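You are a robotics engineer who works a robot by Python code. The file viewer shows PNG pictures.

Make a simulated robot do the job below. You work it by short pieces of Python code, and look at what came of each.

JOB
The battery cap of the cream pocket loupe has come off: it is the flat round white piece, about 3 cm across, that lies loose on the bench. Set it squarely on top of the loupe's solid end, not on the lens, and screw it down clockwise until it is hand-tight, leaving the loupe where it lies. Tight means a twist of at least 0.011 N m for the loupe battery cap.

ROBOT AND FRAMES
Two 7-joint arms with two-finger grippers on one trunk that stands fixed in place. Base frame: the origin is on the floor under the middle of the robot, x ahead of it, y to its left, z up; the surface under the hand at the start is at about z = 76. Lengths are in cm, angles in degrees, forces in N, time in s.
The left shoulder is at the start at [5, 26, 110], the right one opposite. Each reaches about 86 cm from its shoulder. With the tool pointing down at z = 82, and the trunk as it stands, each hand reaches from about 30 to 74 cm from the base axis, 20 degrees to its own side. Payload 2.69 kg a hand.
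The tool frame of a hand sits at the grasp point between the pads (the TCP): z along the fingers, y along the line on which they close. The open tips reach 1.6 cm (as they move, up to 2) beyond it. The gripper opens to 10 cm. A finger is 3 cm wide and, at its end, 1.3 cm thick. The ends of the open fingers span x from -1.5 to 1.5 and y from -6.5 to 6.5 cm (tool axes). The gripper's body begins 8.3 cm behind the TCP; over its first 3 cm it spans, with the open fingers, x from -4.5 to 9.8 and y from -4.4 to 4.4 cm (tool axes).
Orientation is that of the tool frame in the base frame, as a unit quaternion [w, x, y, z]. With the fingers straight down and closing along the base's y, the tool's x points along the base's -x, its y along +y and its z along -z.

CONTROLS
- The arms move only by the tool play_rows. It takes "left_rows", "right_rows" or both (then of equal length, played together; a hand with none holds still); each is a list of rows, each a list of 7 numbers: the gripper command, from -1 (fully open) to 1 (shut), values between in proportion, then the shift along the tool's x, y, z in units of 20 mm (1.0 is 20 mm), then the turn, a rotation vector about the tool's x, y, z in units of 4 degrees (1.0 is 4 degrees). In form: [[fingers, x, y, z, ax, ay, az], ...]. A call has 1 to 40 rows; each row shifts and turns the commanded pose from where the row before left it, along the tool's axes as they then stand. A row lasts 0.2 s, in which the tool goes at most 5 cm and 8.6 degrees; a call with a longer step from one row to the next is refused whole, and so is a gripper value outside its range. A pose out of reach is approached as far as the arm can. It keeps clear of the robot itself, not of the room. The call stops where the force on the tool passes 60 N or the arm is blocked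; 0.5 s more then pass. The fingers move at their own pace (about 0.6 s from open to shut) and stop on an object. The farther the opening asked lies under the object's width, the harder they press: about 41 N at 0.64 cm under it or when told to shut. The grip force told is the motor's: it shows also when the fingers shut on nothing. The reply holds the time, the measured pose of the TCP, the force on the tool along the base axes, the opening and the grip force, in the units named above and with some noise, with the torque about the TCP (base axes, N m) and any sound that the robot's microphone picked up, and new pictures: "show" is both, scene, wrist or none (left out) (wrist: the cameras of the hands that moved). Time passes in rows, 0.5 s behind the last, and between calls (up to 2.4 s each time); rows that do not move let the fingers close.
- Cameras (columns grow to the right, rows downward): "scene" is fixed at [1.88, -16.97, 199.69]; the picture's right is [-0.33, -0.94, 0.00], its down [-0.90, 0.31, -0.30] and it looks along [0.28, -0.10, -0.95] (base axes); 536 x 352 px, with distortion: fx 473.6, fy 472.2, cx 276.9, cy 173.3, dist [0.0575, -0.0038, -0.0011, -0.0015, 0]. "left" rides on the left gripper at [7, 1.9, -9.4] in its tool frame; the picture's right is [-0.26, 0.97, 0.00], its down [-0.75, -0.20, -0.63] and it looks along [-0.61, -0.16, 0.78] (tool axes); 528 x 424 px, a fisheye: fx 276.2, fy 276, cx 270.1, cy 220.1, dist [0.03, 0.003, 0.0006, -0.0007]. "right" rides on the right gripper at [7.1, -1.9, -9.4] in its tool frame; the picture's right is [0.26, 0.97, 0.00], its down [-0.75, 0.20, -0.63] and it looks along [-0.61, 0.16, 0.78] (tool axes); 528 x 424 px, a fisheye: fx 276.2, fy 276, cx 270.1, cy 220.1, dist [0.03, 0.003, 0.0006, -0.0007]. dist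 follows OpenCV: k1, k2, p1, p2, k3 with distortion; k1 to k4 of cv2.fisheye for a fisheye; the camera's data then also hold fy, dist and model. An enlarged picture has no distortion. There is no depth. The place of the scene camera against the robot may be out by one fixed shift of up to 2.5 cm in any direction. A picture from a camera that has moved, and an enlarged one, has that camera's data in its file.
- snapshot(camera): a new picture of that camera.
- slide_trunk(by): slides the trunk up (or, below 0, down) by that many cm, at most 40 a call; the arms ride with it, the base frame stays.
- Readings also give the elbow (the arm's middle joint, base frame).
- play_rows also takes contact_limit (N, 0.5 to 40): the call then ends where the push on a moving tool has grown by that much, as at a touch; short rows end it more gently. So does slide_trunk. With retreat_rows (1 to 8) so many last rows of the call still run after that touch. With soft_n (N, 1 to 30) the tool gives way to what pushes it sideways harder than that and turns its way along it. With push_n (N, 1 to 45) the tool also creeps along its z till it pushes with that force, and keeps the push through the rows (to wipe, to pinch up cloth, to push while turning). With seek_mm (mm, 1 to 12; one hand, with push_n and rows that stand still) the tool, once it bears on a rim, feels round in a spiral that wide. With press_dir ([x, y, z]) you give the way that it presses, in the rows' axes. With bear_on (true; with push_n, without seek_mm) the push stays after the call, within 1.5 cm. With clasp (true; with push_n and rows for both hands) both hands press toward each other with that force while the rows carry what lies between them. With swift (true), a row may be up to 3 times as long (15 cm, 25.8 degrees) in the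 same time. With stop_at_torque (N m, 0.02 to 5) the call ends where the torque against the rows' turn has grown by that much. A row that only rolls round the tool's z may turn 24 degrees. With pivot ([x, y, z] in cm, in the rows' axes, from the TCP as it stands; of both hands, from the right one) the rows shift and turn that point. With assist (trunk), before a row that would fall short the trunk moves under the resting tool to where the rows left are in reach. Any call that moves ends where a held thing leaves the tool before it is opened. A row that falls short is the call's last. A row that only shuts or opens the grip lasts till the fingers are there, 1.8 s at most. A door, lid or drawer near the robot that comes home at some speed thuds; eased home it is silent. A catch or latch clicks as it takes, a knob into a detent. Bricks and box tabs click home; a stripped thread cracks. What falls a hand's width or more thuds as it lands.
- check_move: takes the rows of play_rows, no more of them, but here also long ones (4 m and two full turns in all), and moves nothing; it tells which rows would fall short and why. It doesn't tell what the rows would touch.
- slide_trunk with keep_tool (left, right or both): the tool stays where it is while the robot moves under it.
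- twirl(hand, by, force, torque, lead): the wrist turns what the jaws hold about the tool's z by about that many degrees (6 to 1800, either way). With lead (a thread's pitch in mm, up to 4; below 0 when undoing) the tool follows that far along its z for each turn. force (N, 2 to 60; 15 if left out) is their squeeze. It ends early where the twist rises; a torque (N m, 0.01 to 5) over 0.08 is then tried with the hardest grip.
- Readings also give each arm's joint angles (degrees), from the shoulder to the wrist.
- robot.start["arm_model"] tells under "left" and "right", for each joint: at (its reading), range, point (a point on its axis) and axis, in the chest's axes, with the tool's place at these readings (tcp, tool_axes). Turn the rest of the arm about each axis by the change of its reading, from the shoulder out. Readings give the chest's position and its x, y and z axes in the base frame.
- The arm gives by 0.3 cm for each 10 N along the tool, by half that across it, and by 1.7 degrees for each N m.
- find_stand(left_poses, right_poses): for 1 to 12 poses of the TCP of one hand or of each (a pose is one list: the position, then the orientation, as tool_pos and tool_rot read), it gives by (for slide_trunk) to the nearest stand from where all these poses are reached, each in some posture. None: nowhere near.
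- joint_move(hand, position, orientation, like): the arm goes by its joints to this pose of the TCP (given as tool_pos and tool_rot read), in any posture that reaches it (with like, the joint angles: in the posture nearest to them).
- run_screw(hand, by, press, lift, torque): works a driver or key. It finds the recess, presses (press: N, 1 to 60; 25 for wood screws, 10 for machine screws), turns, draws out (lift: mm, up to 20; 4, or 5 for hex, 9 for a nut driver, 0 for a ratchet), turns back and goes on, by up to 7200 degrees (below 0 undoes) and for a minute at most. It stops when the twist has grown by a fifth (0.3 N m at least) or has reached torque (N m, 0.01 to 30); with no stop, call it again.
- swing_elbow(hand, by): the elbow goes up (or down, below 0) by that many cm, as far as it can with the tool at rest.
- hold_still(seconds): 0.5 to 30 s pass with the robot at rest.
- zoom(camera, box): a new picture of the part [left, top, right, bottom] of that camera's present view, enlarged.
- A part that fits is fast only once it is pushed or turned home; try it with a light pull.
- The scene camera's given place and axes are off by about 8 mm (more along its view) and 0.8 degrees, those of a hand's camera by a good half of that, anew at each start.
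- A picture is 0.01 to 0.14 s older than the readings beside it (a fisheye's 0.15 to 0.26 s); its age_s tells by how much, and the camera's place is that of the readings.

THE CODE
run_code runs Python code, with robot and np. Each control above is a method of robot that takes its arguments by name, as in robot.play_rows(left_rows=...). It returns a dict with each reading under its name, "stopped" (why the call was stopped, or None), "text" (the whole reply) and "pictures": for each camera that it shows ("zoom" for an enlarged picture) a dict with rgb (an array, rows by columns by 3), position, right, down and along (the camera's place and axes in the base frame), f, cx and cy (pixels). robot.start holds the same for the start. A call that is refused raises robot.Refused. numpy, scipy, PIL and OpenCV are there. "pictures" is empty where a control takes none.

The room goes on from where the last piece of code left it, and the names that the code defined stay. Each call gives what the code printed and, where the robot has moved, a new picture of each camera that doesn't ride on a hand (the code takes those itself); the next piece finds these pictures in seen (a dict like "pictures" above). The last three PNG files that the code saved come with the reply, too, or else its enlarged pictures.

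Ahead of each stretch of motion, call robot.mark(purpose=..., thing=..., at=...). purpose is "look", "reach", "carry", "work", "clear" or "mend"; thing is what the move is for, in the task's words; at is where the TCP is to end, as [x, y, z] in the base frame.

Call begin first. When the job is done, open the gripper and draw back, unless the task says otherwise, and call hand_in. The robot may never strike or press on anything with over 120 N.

Request:
begin()

```text
The code runs in /workdir/runs/start0.
clock: 0.0
left_tool_pos: [51.25, -0.58, 99.8]
left_tool_rot: [0.0, -0.001, 1.0, 0.0]
left_force: [0.8, 0.5, 0.4]
left_ft_torque: [-0.02, 0.0, 0.0]
left_gripper_width: 10.01
left_finger_force: 0.1
left_joint angles: [94.4, 5.9, -78.0, 73.5, -89.3, 103.2, -111.9]
left_elbow: [38.13, 27.65, 112.94]
right_tool_pos: [36.62, -47.88, 98.25]
right_tool_rot: [0.0, 0.0, 1.0, 0.0]
right_force: [1.0, 0.1, 0.7]
right_ft_torque: [-0.02, -0.02, -0.01]
right_gripper_width: 9.98
right_finger_force: 0.1
right_joint angles: [4.3, 100.9, 3.6, 112.4, 103.1, -93.1, 22.8]
right_elbow: [6.64, -58.26, 116.83]
trunk travel left (down, up): [-15.8, 16.4]
chest position: [-0.09, -0.04, 110.11]
chest axes: [[1.0, 0.0, 0.0], [0.0, 1.0, 0.0], [0.0, 0.0, 1.0]]
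at 0 s; pictures: scene
```

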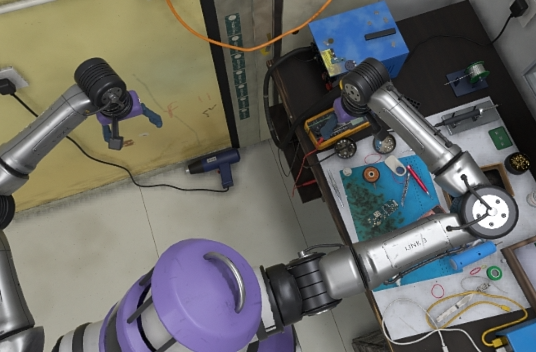

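```python
import numpy as np, cv2
from PIL import Image
print(robot.start.keys())
print(robot.start['arm_model'])
def save(p,name,s=1):
    im=Image.fromarray(np.asarray(p['rgb']).astype(np.uint8))
    if s!=1: im=im.resize((int(im.width*s),int(im.height*s)),Image.LANCZOS)
    im.save(name)
z=robot.zoom(camera='scene',box=[300,100,536,352]); save(z['pictures']['zoom'],'a.png')
print({k:v for k,v in z['pictures']['zoom'].items() if k!='rgb'}, z['pictures']['zoom']['rgb'].shape)
r=robot.snapshot(camera='right'); save(r['pictures']['right'],'b.png',2)
print({k:v for k,v in r['pictures']['right'].items() if k!='rgb'})
```

```text
dict_keys(['stopped', 'text', 'clock', 'left_tool_pos', 'left_tool_rot', 'left_force', 'left_ft_torque', 'left_gripper_width', 'left_finger_force', 'left_joint angles', 'left_elbow', 'right_tool_pos', 'right_tool_rot', 'right_force', 'right_ft_torque', 'right_gripper_width', 'right_finger_force', 'right_joint angles', 'right_elbow', 'trunk travel left (down, up)', 'chest position', 'chest axes', 'pictures', 'arm_model'])
{'left': {'at': [94.41, 5.95, -77.98, 73.53, -89.28, 103.19, -111.87], 'range': [[-66.0, 170.0], [-23.0, 147.0], [-147.0, 147.0], [2.0, 144.0], [-164.0, 164.0], [-115.0, 115.0], [-172.0, 172.0]], 'point': [[5.0, 19.14, 0.0], [5.0, 26.0, 0.0], [14.82, 27.03, 0.76], [37.9, 27.47, 2.95], [43.46, 18.97, 5.32], [51.35, -0.69, 10.28], [51.35, -0.69, 4.78]], 'axis': [[0.0, -1.0, 0.0], [-0.0769, 0.0, 0.997], [-0.9917, -0.1036, -0.0765], [0.0967, -0.2071, -0.9735], [-0.3626, 0.9035, -0.2283], [0.928, 0.3725, 0.0], [0.0, 0.0, 1.0]], 'slides': [False, False, False, False, False, False, False], 'tcp': [51.35, -0.69, -10.22], 'tool_axes': [[-1.0, 0.0001, 0.0], [0.0001, 1.0, 0.0], [0.0, 0.0, -1.0]]}, 'right': {'at': [4.3, 100.88, 3.62, 112.44, 103.07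, -93.12, 22.76], 'range': [[-66.0, 170.0], [-23.0, 147.0], [-147.0, 147.0], [2.0, 144.0], [-164.0, 164.0], [-115.0, 115.0], [-172.0, 172.0]], 'point': [[5.0, -19.14, 0.0], [5.0, -26.0, 0.0], [4.86, -35.72, 1.86], [6.51, -58.38, 6.48], [16.67, -56.24, 7.49], [36.72, -47.84, 8.68], [36.72, -47.85, 3.18]], 'axis': [[0.0, -1.0, 0.0], [-0.9972, 0.0, -0.075], [-0.0142, -0.982, 0.1882], [-0.1364, 0.1883, 0.9726], [0.921, 0.3858, 0.0545], [0.3864, -0.9223, 0.0002], [0.0001, -0.0002, -1.0]], 'slides': [False, False, False, False, False, False, False], 'tcp': [36.72, -47.85, -11.82], 'tool_axes': [[-1.0, 0.0005, -0.0001], [0.0005, 1.0, -0.0002], [0.0001, -0.0002, -1.0]]}}
{'position': array([  1.88, -16.97, 199.69]), 'right': array([-0.3301, -0.9439,  0.    ]), 'down': array([-0.9006,  0.3149, -0.2997]), 'along': array([ 0.2829, -0.0989, -0.954 ]), 'f': 661.1, 'cx': 153.7, 'cy': 102.3, 'age_s': 0.08} (351, 536, 3)
{'position': array([ 29.71, -49.65, 107.72]), 'right': array([-0.257 ,  0.9664, -0.0012]), 'down': array([0.7509, 0.2004, 0.6292]), 'along': array([ 0.6084,  0.1608, -0.7772]), 'f': 276.2, 'cx': 270.1, 'cy': 220.1, 'fy': 276.0, 'dist': array([ 0.03  ,  0.003 ,  0.0006, -0.0007]), 'model': 'fisheye', 'age_s': 0.198}
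at 0 s; pictures: a.png, b.png
```

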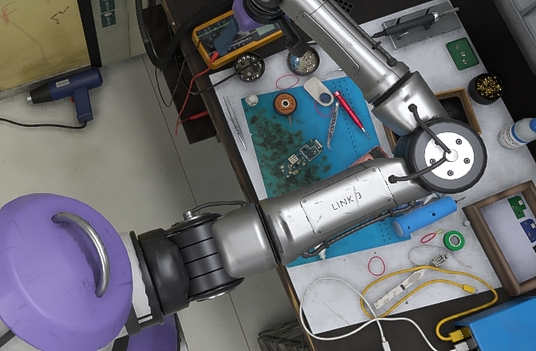

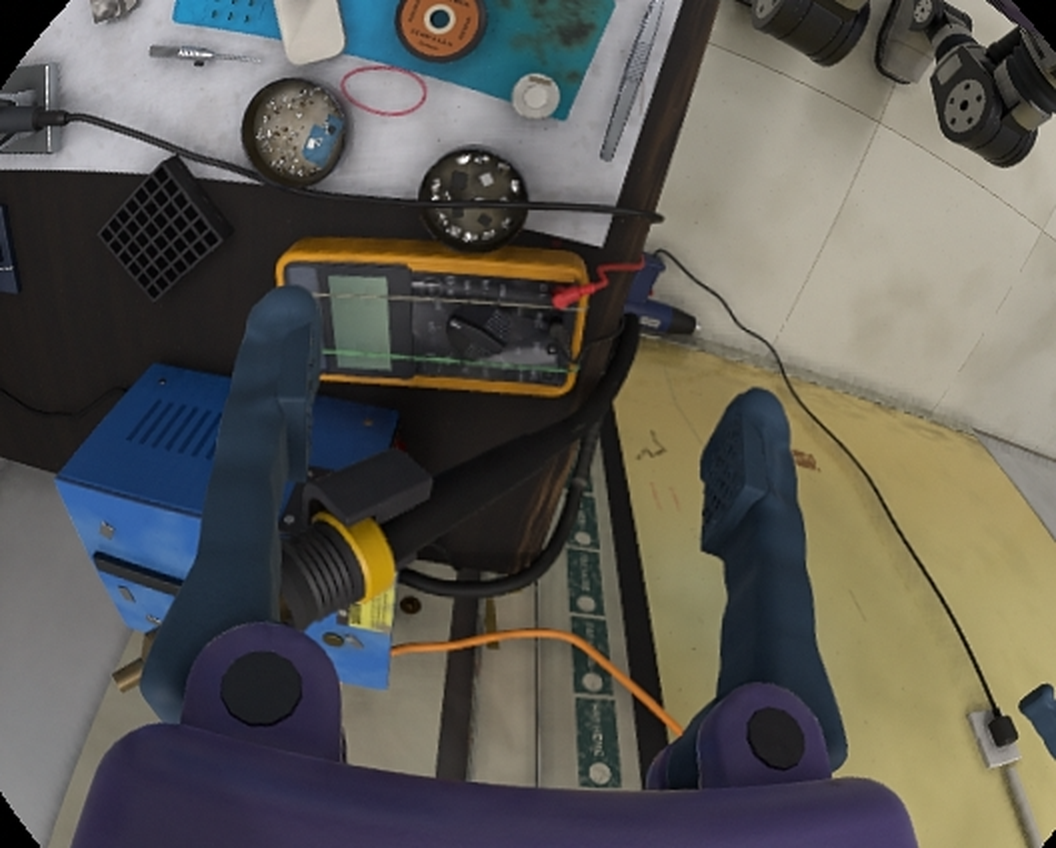

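```python
z=robot.zoom(camera='scene',box=[330,135,430,201]); zs=z['pictures']['zoom']; save(zs,'a.png',2)
print({k:v for k,v in zs.items() if k!='rgb'}, zs['rgb'].shape)
z=robot.zoom(camera='right',box=[110,0,310,120]); zr=z['pictures']['zoom']; save(zr,'b.png',2)
print({k:v for k,v in zr.items() if k!='rgb'}, zr['rgb'].shape)
z=robot.zoom(camera='right',box=[230,15,305,80]); zr2=z['pictures']['zoom']; save(zr2,'c.png',2)
print({k:v for k,v in zr2.items() if k!='rgb'}, zr2['rgb'].shape)
```

```text
{'position': array([  1.88, -16.97, 199.69]), 'right': array([-0.3301, -0.9439,  0.    ]), 'down': array([-0.9006,  0.3149, -0.2997]), 'along': array([ 0.2829, -0.0989, -0.954 ]), 'f': 2511.9, 'cx': -276.9, 'cy': 203.5, 'age_s': 0.08} (351, 536, 3)
{'position': array([ 29.71, -49.65, 107.72]), 'right': array([-0.257 ,  0.9664, -0.0012]), 'down': array([0.7509, 0.2004, 0.6292]), 'along': array([ 0.6084,  0.1608, -0.7772]), 'f': 519.5, 'cx': 433.5, 'cy': 660.9, 'age_s': 0.198} (528, 528, 3)
{'position': array([ 29.71, -49.65, 107.72]), 'right': array([-0.257 ,  0.9664, -0.0012]), 'down': array([0.7509, 0.2004, 0.6292]), 'along': array([ 0.6084,  0.1608, -0.7772]), 'f': 1496.5, 'cx': 280.9, 'cy': 1352.0, 'age_s': 0.198} (528, 528, 3)
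at 0 s; pictures: a.png, b.png, c.png
```

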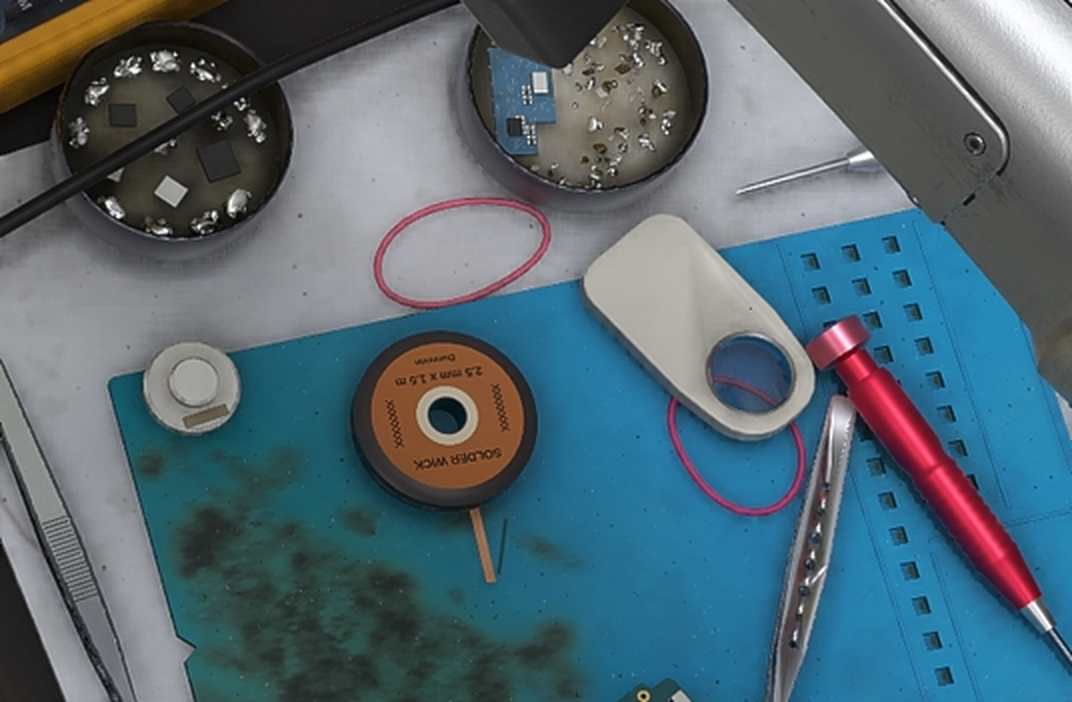

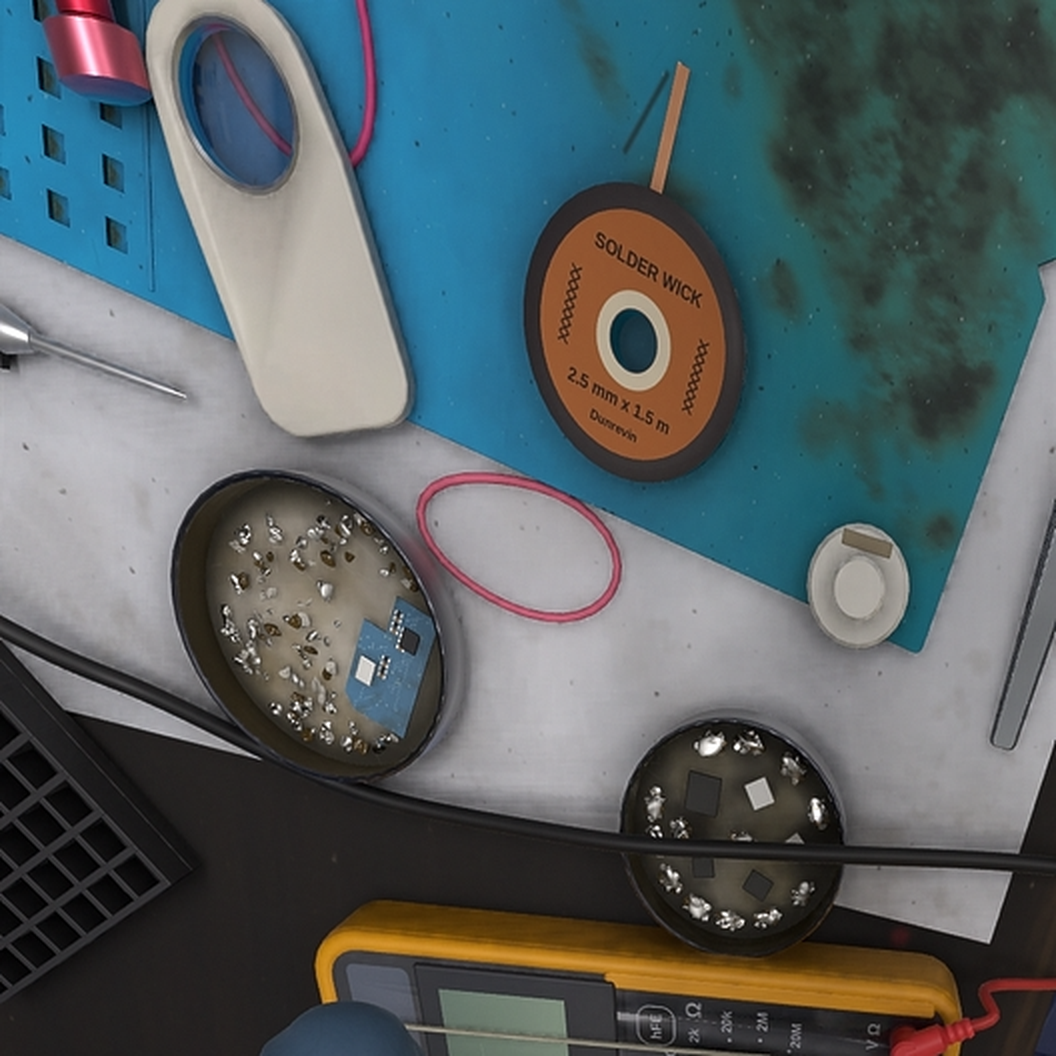

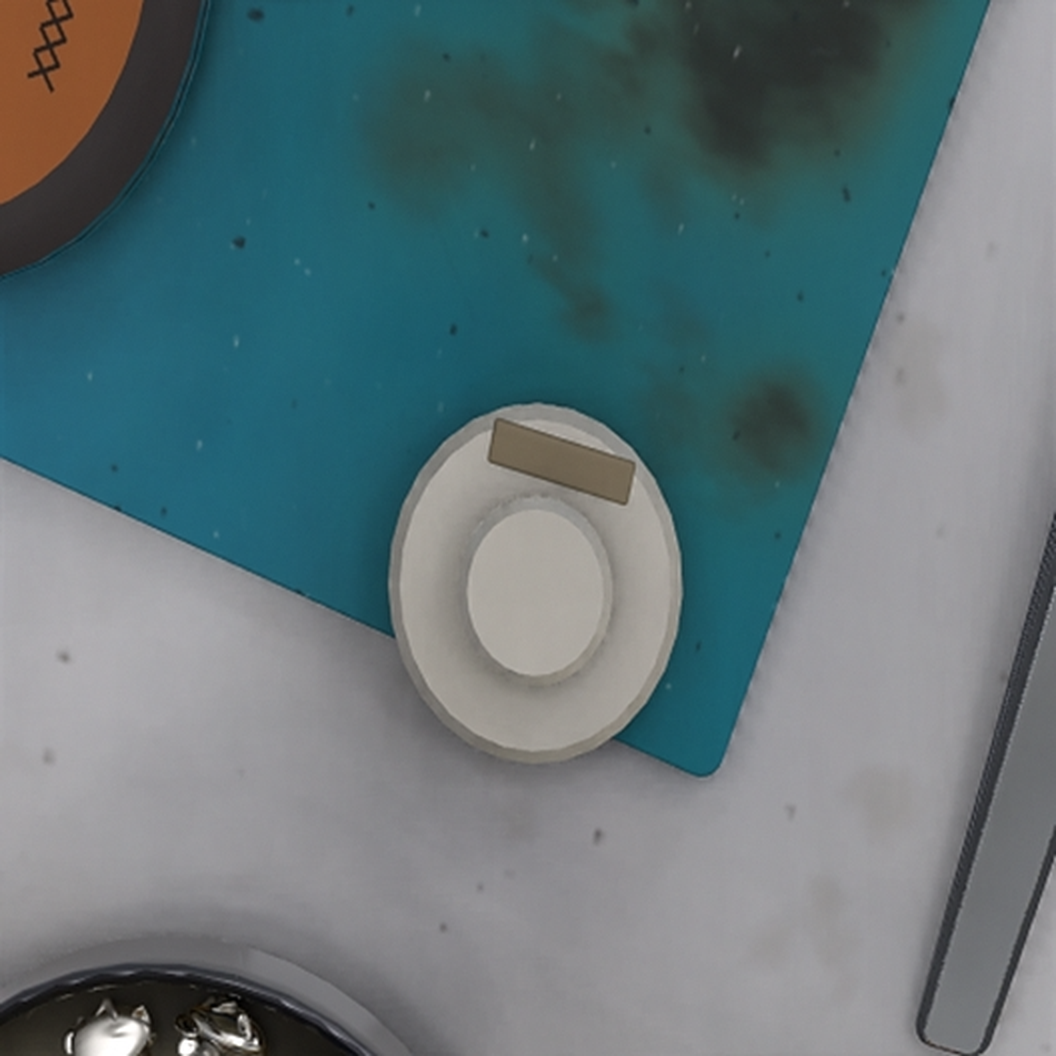

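```python
def ray(p,u,v):
    d=p['right']*(u-p['cx'])/p['f']+p['down']*(v-p['cy'])/p.get('fy',p['f'])+p['along']
    return np.array(p['position'],float), d/np.linalg.norm(d)
def onz(p,u,v,z):
    o,d=ray(p,u,v); return o+d*(z-o[2])/d[2]
def tri(*rays):
    A=np.zeros((3,3));b=np.zeros(3)
    for o,d in rays:
        M=np.eye(3)-np.outer(d,d);A+=M;b+=M@o
    x=np.linalg.solve(A,b)
    return x,[round(float(np.linalg.norm(np.cross(x-o,d))),2) for o,d in rays]
def proj(p,X):
    X=np.asarray(X,float); d=X-p['position']
    x=d@p['right'];y=d@p['down'];z=d@p['along']
    if p.get('model')=='fisheye':
        r=np.hypot(x,y);th=np.arctan2(r,z);k=p['dist']
        td=th*(1+k[0]*th**2+k[1]*th**4+k[2]*th**6+k[3]*th**8)
        s=td/np.maximum(r,1e-9)
        return np.stack([p['cx']+p['f']*x*s,p['cy']+p['fy']*y*s],-1)
    return np.stack([p['cx']+p['f']*x/z,p['cy']+p['f']*y/z],-1)
def ortho(p,c,half,z,n=900,grid=1.0):
    # picture: up = +x, right = -y
    t=np.linspace(half,-half,n)
    X,Y=np.meshgrid(c[0]+t,c[1]+t,indexing='ij')
    uv=proj(p,np.stack([X,Y,np.full_like(X,z)],-1)).astype(np.float32)
    im=cv2.remap(np.asarray(p['rgb']).astype(np.uint8),uv[...,0],uv[...,1],cv2.INTER_CUBIC)
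    if grid:
        for x in np.arange(np.ceil((c[0]-half)/grid)*grid,c[0]+half,grid):
            r=int(round((c[0]+half-x)/(2*half)*(n-1))); cv2.line(im,(0,r),(12,r),(255,255,0),1); cv2.putText(im,'%g'%x,(14,r+4),0,0.4,(255,255,0),1)
            for y in np.arange(np.ceil((c[1]-half)/grid)*grid,c[1]+half,grid):
                q=int(round((c[1]+half-y)/(2*half)*(n-1))); cv2.circle(im,(q,r),1,(255,0,0),-1)
        for y in np.arange(np.ceil((c[1]-half)/grid)*grid,c[1]+half,grid):
            q=int(round((c[1]+half-y)/(2*half)*(n-1))); cv2.line(im,(q,0),(q,12),(255,255,0),1); cv2.putText(im,'%g'%y,(q-12,26),0,0.4,(255,255,0),1)
    return im
np.set_printoptions(precision=2,suppress=True)
pairs={'capknob':((193,381),(858,589)),'matcorner':((109,378),(920,654)),'wick':((446,415),(633,340)),'lens':((751,374),(238,102)),'sdtip':((738,193),(186,397)),'wicktip':((490,582),(683,64)),'loupeA':((662,215),(295,436)),'loupeB':((583,283),(408,415))}
for k,(a,b) in pairs.items():
    a=np.array(a)/2;b=np.array(b)/2
    print(k,tri(ray(zs,*a),ray(zr,*b)), onz(zs,*a,76),onz(zr,*b,76))
Image.fromarray(ortho(zr,(26,-56),12,76.5)).save('a.png')
z=robot.zoom(camera='right',box=[120,0,190,45]); zr3=z['pictures']['zoom']; save(zr3,'b.png',2)
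z=robot.zoom(camera='scene',box=[375,150,415,182]); zs2=z['pictures']['zoom']; save(zs2,'c.png',2)
```

```text
capknob (array([ 32.49, -48.93,  74.96]), [0.74, 0.74]) [ 32.85 -48.25  76.  ] [ 31.81 -49.36  76.  ]
matcorner (array([ 33.54, -47.  ,  73.98]), [0.69, 0.69]) [ 33.64 -46.23  76.  ] [ 32.73 -47.47  76.  ]
wick (array([ 29.11, -54.26,  77.89]), [0.81, 0.81]) [ 29.84 -54.06  76.  ] [ 28.71 -55.34  76.  ]
lens (array([ 27.48, -60.91,  80.46]), [0.57, 0.57]) [ 28.26 -61.94  76.  ] [ 27.25 -63.46  76.  ]
sdtip (array([ 31.54, -61.53,  82.54]), [0.4, 0.4]) [ 32.94 -63.62  76.  ] [ 32.28 -65.1   76.  ]
wicktip (array([ 24.92, -53.92,  76.96]), [0.82, 0.82]) [ 25.34 -53.4   76.  ] [ 24.45 -54.86  76.  ]
loupeA (array([ 31.73, -59.86,  81.86]), [0.45, 0.45]) [ 33.04 -61.5   76.  ] [ 32.36 -62.75  76.  ]
loupeB (array([ 31.13, -58.27,  79.68]), [0.67, 0.67]) [ 31.99 -58.82  76.  ] [ 31.3 -60.2  76. ]
at 0 s; pictures: a.png, b.png, c.png
```

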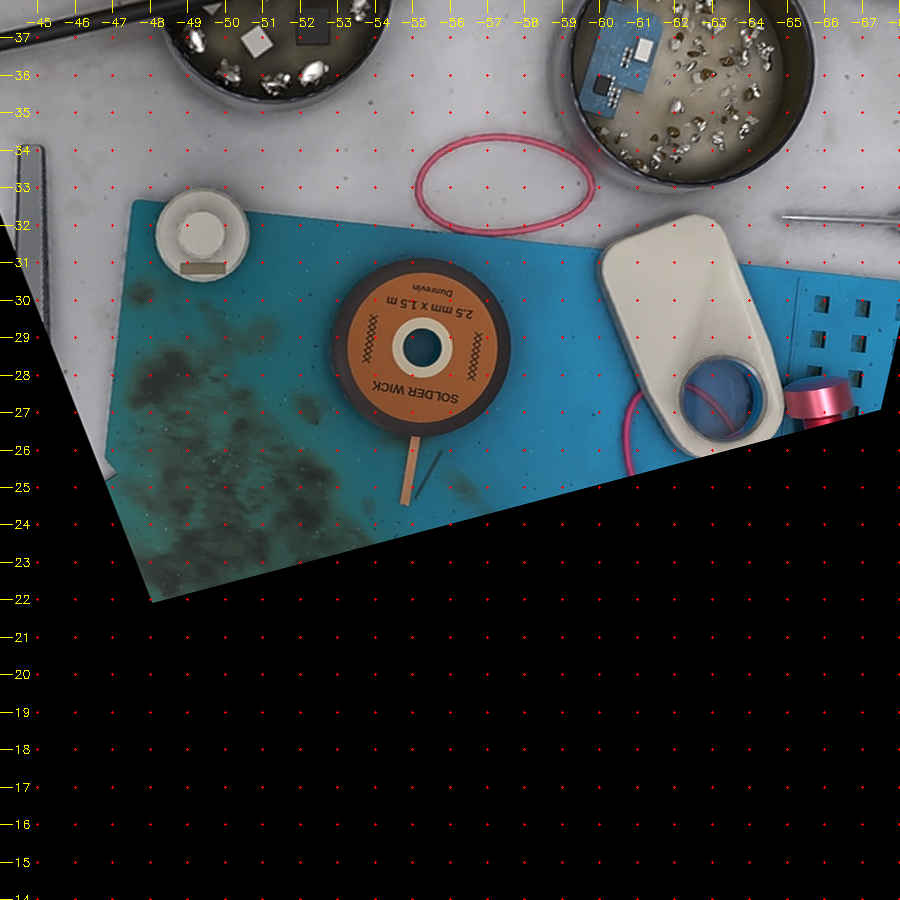

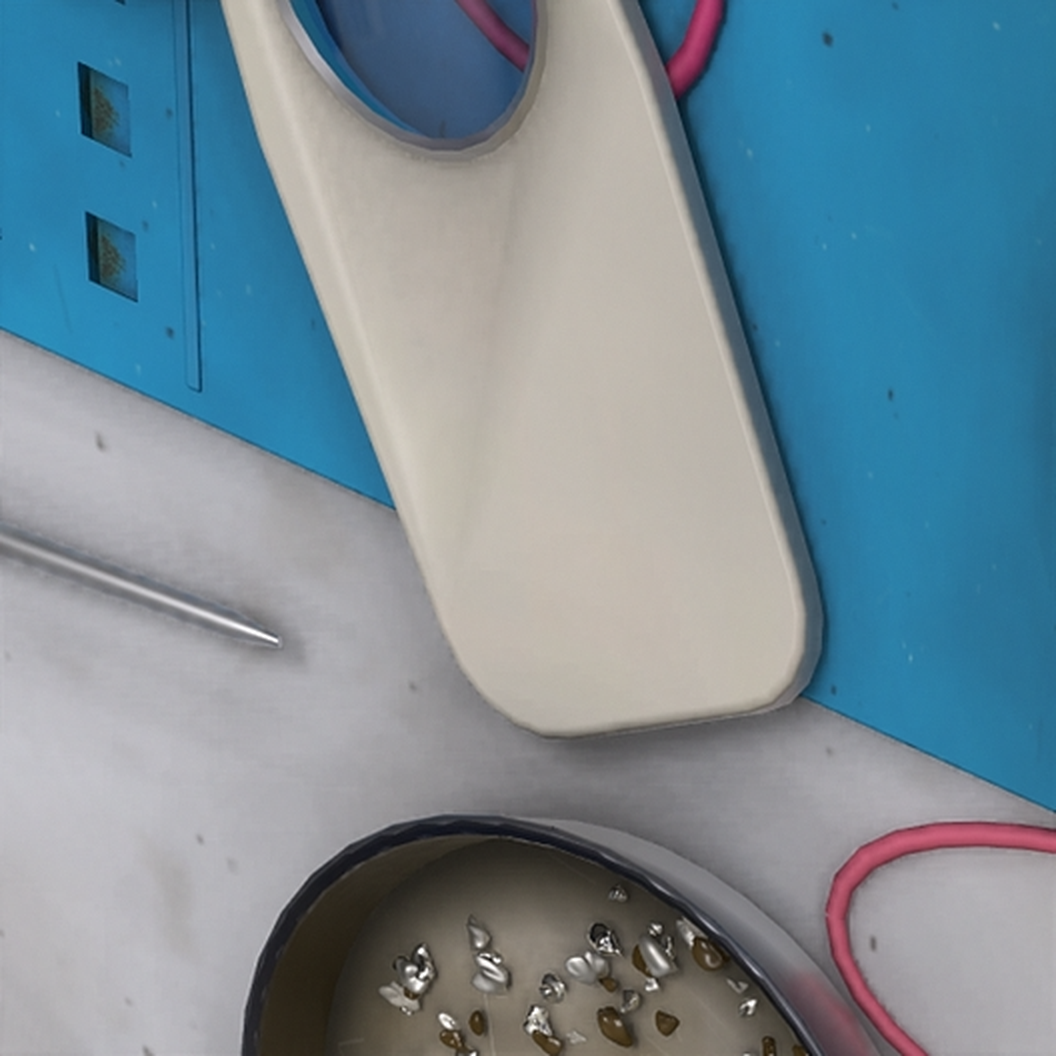

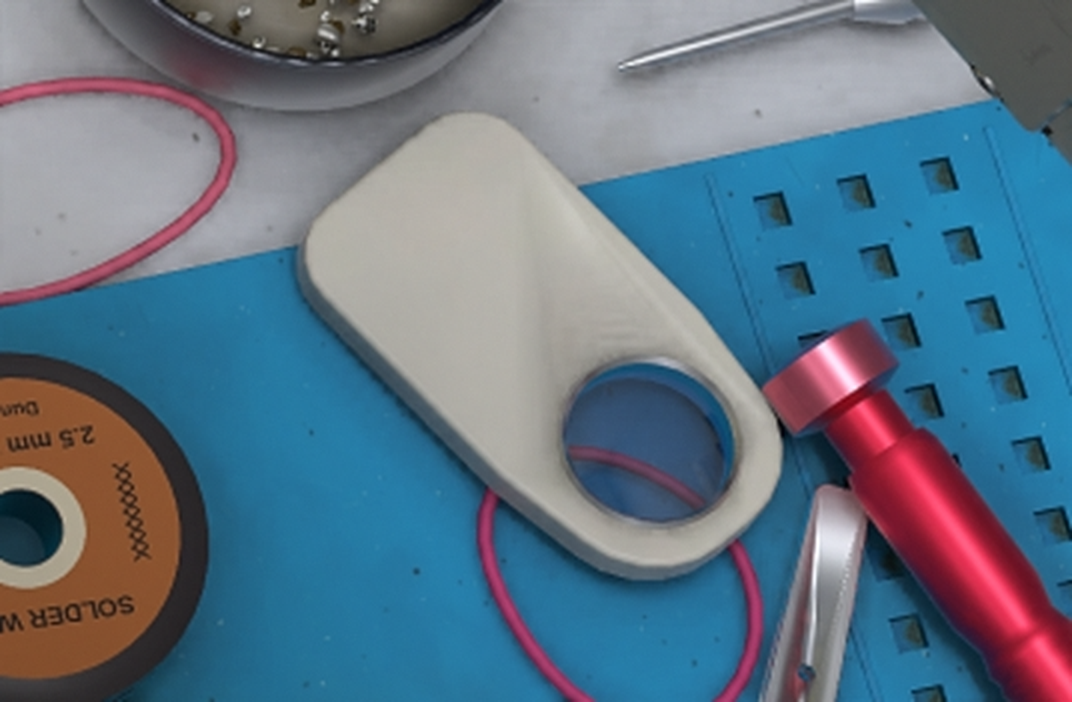

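```python
from scipy.spatial.transform import Rotation as Rot
def Rq(q): return Rot.from_quat([q[1],q[2],q[3],q[0]]).as_matrix()
def qR(R):
    q=Rot.from_matrix(R).as_quat(); return [float(q[3]),float(q[0]),float(q[1]),float(q[2])]
R0=np.diag([-1.,1,-1])
def Ryaw(a): return Rot.from_euler('z',a,degrees=True).as_matrix()@R0
def zoom_at(full,X,rad,cam='right'):
    X=np.array(X,float)
    pts=np.array([X+[a*rad,b*rad,0] for a in(-1,0,1) for b in (-1,0,1)])
    uv=proj(full,pts); c=proj(full,X)
    h=max(np.ptp(uv[:,0]),np.ptp(uv[:,1]))/2*0.85
    h=max(h,20)
    l=np.clip(c[0]-h,0,528-2*h); t=np.clip(c[1]-h,0,424-2*h)
    box=[int(max(0,l)),int(max(0,t)),int(min(528,l+2*h)),int(min(424,t+2*h))]
    return robot.zoom(camera=cam,box=box)['pictures']['zoom']
views=[]
targets={'cap':((31.8,-49.3,76.3),4.5),'wick':((29,-55,76.3),4.5),'loupe':((29.5,-62.3,76.5),4.5),'tin':((36,-62,77),4.5),'tin2':((38,-51.5,77),4.5),'mat':((25,-50,76),4.5)}
def take_view(tg=targets):
    r=robot.snapshot(camera='right'); full=r['pictures']['right']
    v={'full':full,'r':{k:x for k,x in r.items() if k!='pictures'},'z':{}}
    for k,(X,rad) in tg.items():
        c=proj(full,X)
        if -20<c[0]<548 and -20<c[1]<444:
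            try: v['z'][k]=zoom_at(full,X,rad)
            except Exception as e: print(k,e)
    views.append(v); return v
v=take_view(); print(v['r'], list(v['z']))
def make_rows(p0,Ra,wps,grip):
    # wps: list of (pos,R); one row each
    rows=[];p=np.array(p0,float);R=Ra
    for i,(q,Q) in enumerate(wps):
        d=R.T@(np.array(q)-p)/2.0
        a=Rot.from_matrix(R.T@Q).as_rotvec(degrees=True)/4
        g=grip[i] if hasattr(grip,'__len__') else grip
        rows.append([float(g)]+[float(x) for x in d]+[float(x) for x in a]); p=np.array(q,float);R=Q
    return rows
cur_p=np.array(robot.start['right_tool_pos'],float); cur_R=Rq(robot.start['right_tool_rot'])
for P,a in [((32,-52,90),90),((31.8,-49.3,78),180),((30.3,-62,79),180)]:
    wps=[(cur_p+(np.array(P)-cur_p)*t,Ryaw(a*t)) for t in np.linspace(0,1,25)[1:]]
    print(robot.check_move(right_rows=make_rows(cur_p,cur_R,wps,-1))['text'])
z=robot.zoom(camera='scene',box=[290,60,510,205]); save(z['pictures']['zoom'],'a.png',2)
z=robot.zoom(camera='right',box=[0,0,200,200]); save(z['pictures']['zoom'],'b.png',2)
z=robot.zoom(camera='right',box=[100,100,424,424]); zf_open=z['pictures']['zoom']; save(zf_open,'c.png',2)
zfl=robot.zoom(camera='right',box=[100,130,190,220])['pictures']['zoom']
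zfr=robot.zoom(camera='right',box=[330,185,430,285])['pictures']['zoom']
```

```text
{'stopped': None, 'text': 'taken', 'taken': ''} ['cap', 'wick', 'loupe', 'tin', 'tin2', 'mat']
every row is in reach
every row is in reach
right hand would fall short: row 24 (row 24: joint 7 at its end (1 is at the shoulder); short by 1.0 cm and 8.0 degrees; another posture of the arm reaches the last pose; with assist the robot looks for a place from which the rows are in reach)
at 0 s; pictures: scene, a.png, b.png, c.png
```

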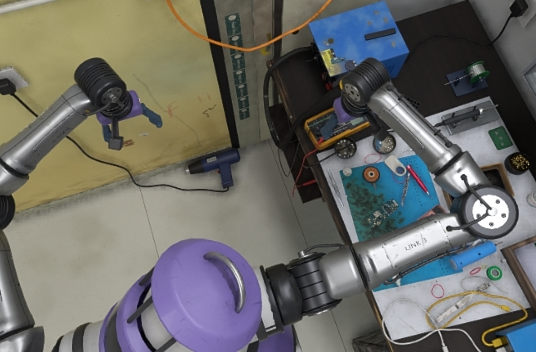

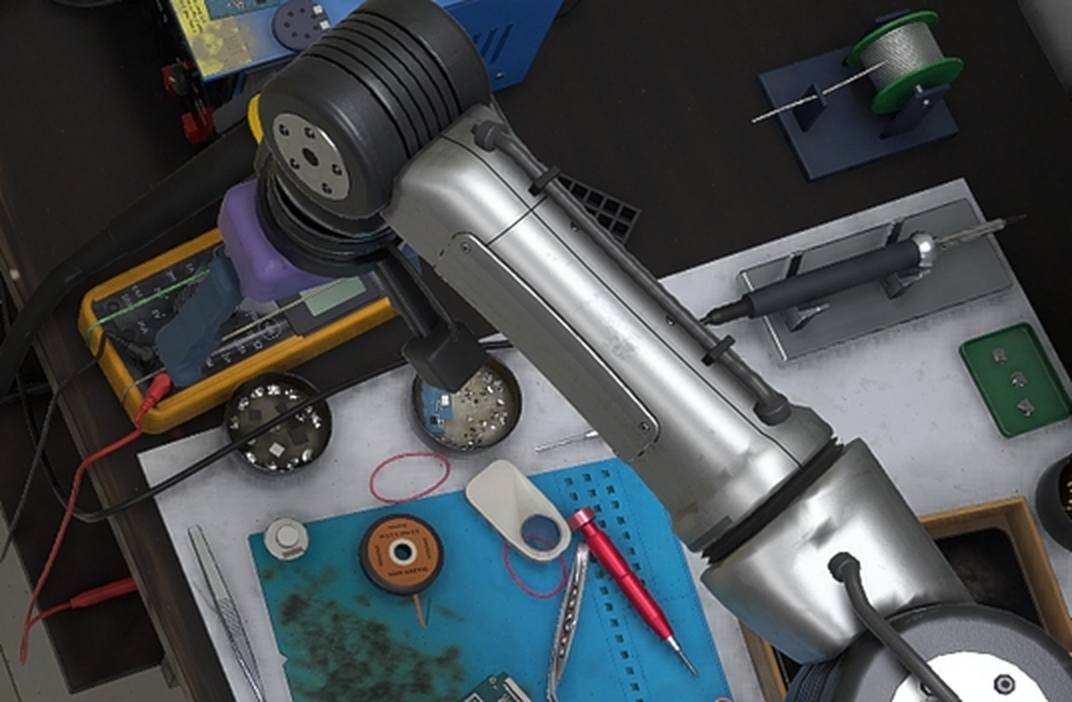

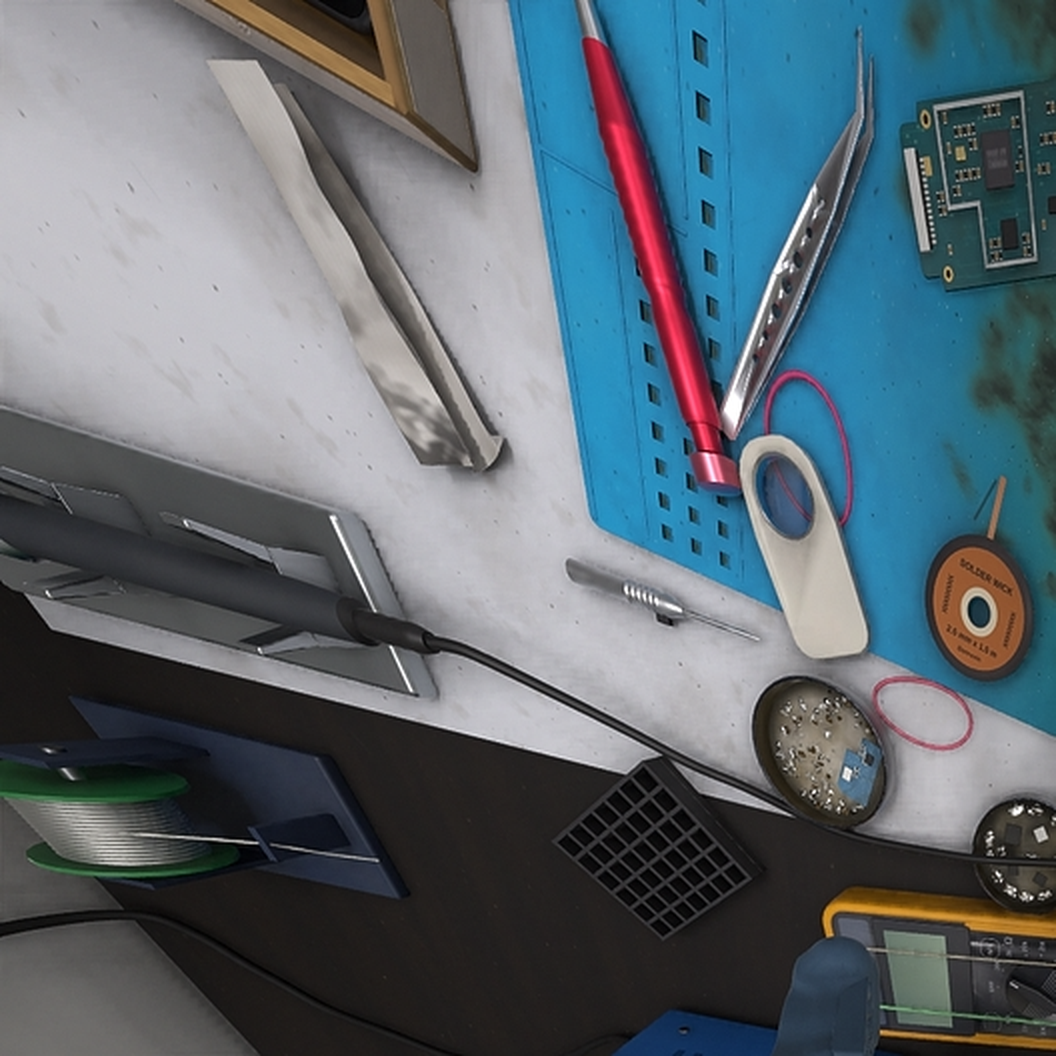

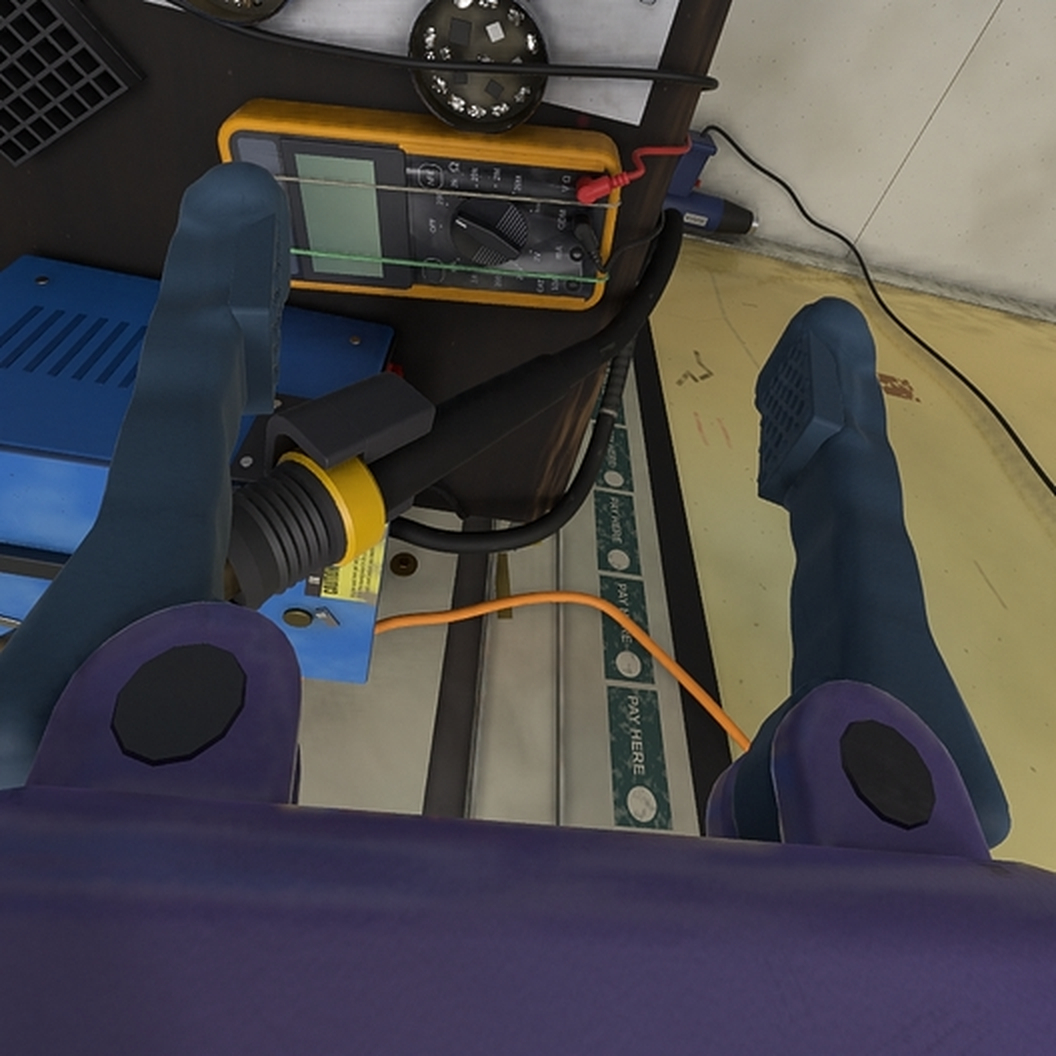

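```python
views[0]['r']={k:x for k,x in robot.start.items() if k.startswith('right')}
def show(r):
    for k in ['stopped','clock','right_tool_pos','right_tool_rot','right_force','right_ft_torque','right_gripper_width','right_finger_force','right_joint angles','right_elbow']:
        print(k,r.get(k))
def gw(w): return 1-w/5.0
cmd_p=cur_p.copy(); cmd_yaw=0.0
def go(P,yaw,n,grip,via=None,**kw):
    global cmd_p,cmd_yaw,last
    P=np.array(P,float); wps=[]
    for t in np.linspace(0,1,n+1)[1:]:
        q=cmd_p+(P-cmd_p)*t if via is None else via(t)
        wps.append((q,Ryaw(cmd_yaw+(yaw-cmd_yaw)*t)))
    rows=make_rows(cmd_p,Ryaw(cmd_yaw),wps,grip)
    last=robot.play_rows(right_rows=rows,**kw)
    cmd_p=P;cmd_yaw=yaw
    return last
robot.mark(purpose='reach',thing='loupe battery cap',at=[31.8,-49.3,78.0])
r=go((33.5,-50,90.5),100,14,list(np.linspace(-0.9,gw(4.2),14)))
print(r['text'])
v=take_view(); v['r']=r; print(list(v['z']))
save(v['full'],'a.png',2)
save(v['z']['cap'],'b.png',2)
if 'loupe' in v['z']: save(v['z']['loupe'],'c.png',2)
```

```text
clock: 3.2
left_tool_pos: [51.25, -0.58, 99.8]
left_tool_rot: [0.0, -0.001, 1.0, 0.0]
left_force: [-0.1, 0.1, -0.1]
left_ft_torque: [0.02, -0.01, 0.01]
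left_gripper_width: 10.01
left_finger_force: 0.1
left_joint angles: [94.4, 6.0, -78.0, 73.5, -89.3, 103.2, -111.9]
left_elbow: [38.13, 27.65, 112.94]
right_tool_pos: [33.72, -49.97, 90.46]
right_tool_rot: [-0.001, 0.767, -0.642, -0.002]
right_force: [-1.1, 0.6, 0.0]
right_ft_torque: [0.03, 0.0, 0.01]
right_gripper_width: 4.19
right_finger_force: 0.0
right_joint angles: [24.6, 105.2, -32.6, 116.9, 99.5, -77.5, -81.5]
right_elbow: [3.23, -57.89, 117.61]
right joints allow a turn about the tool's z of: [280.0, -90.0]
trunk travel left (down, up): [-15.8, 16.4]
chest position: [-0.09, -0.04, 110.12]
chest axes: [[1.0, 0.0, 0.0], [0.0, 1.0, 0.0], [0.0, 0.0, 1.0]]
['cap', 'wick', 'loupe', 'tin2', 'mat']
at 3 s; pictures: scene, a.png, b.png, c.png
```

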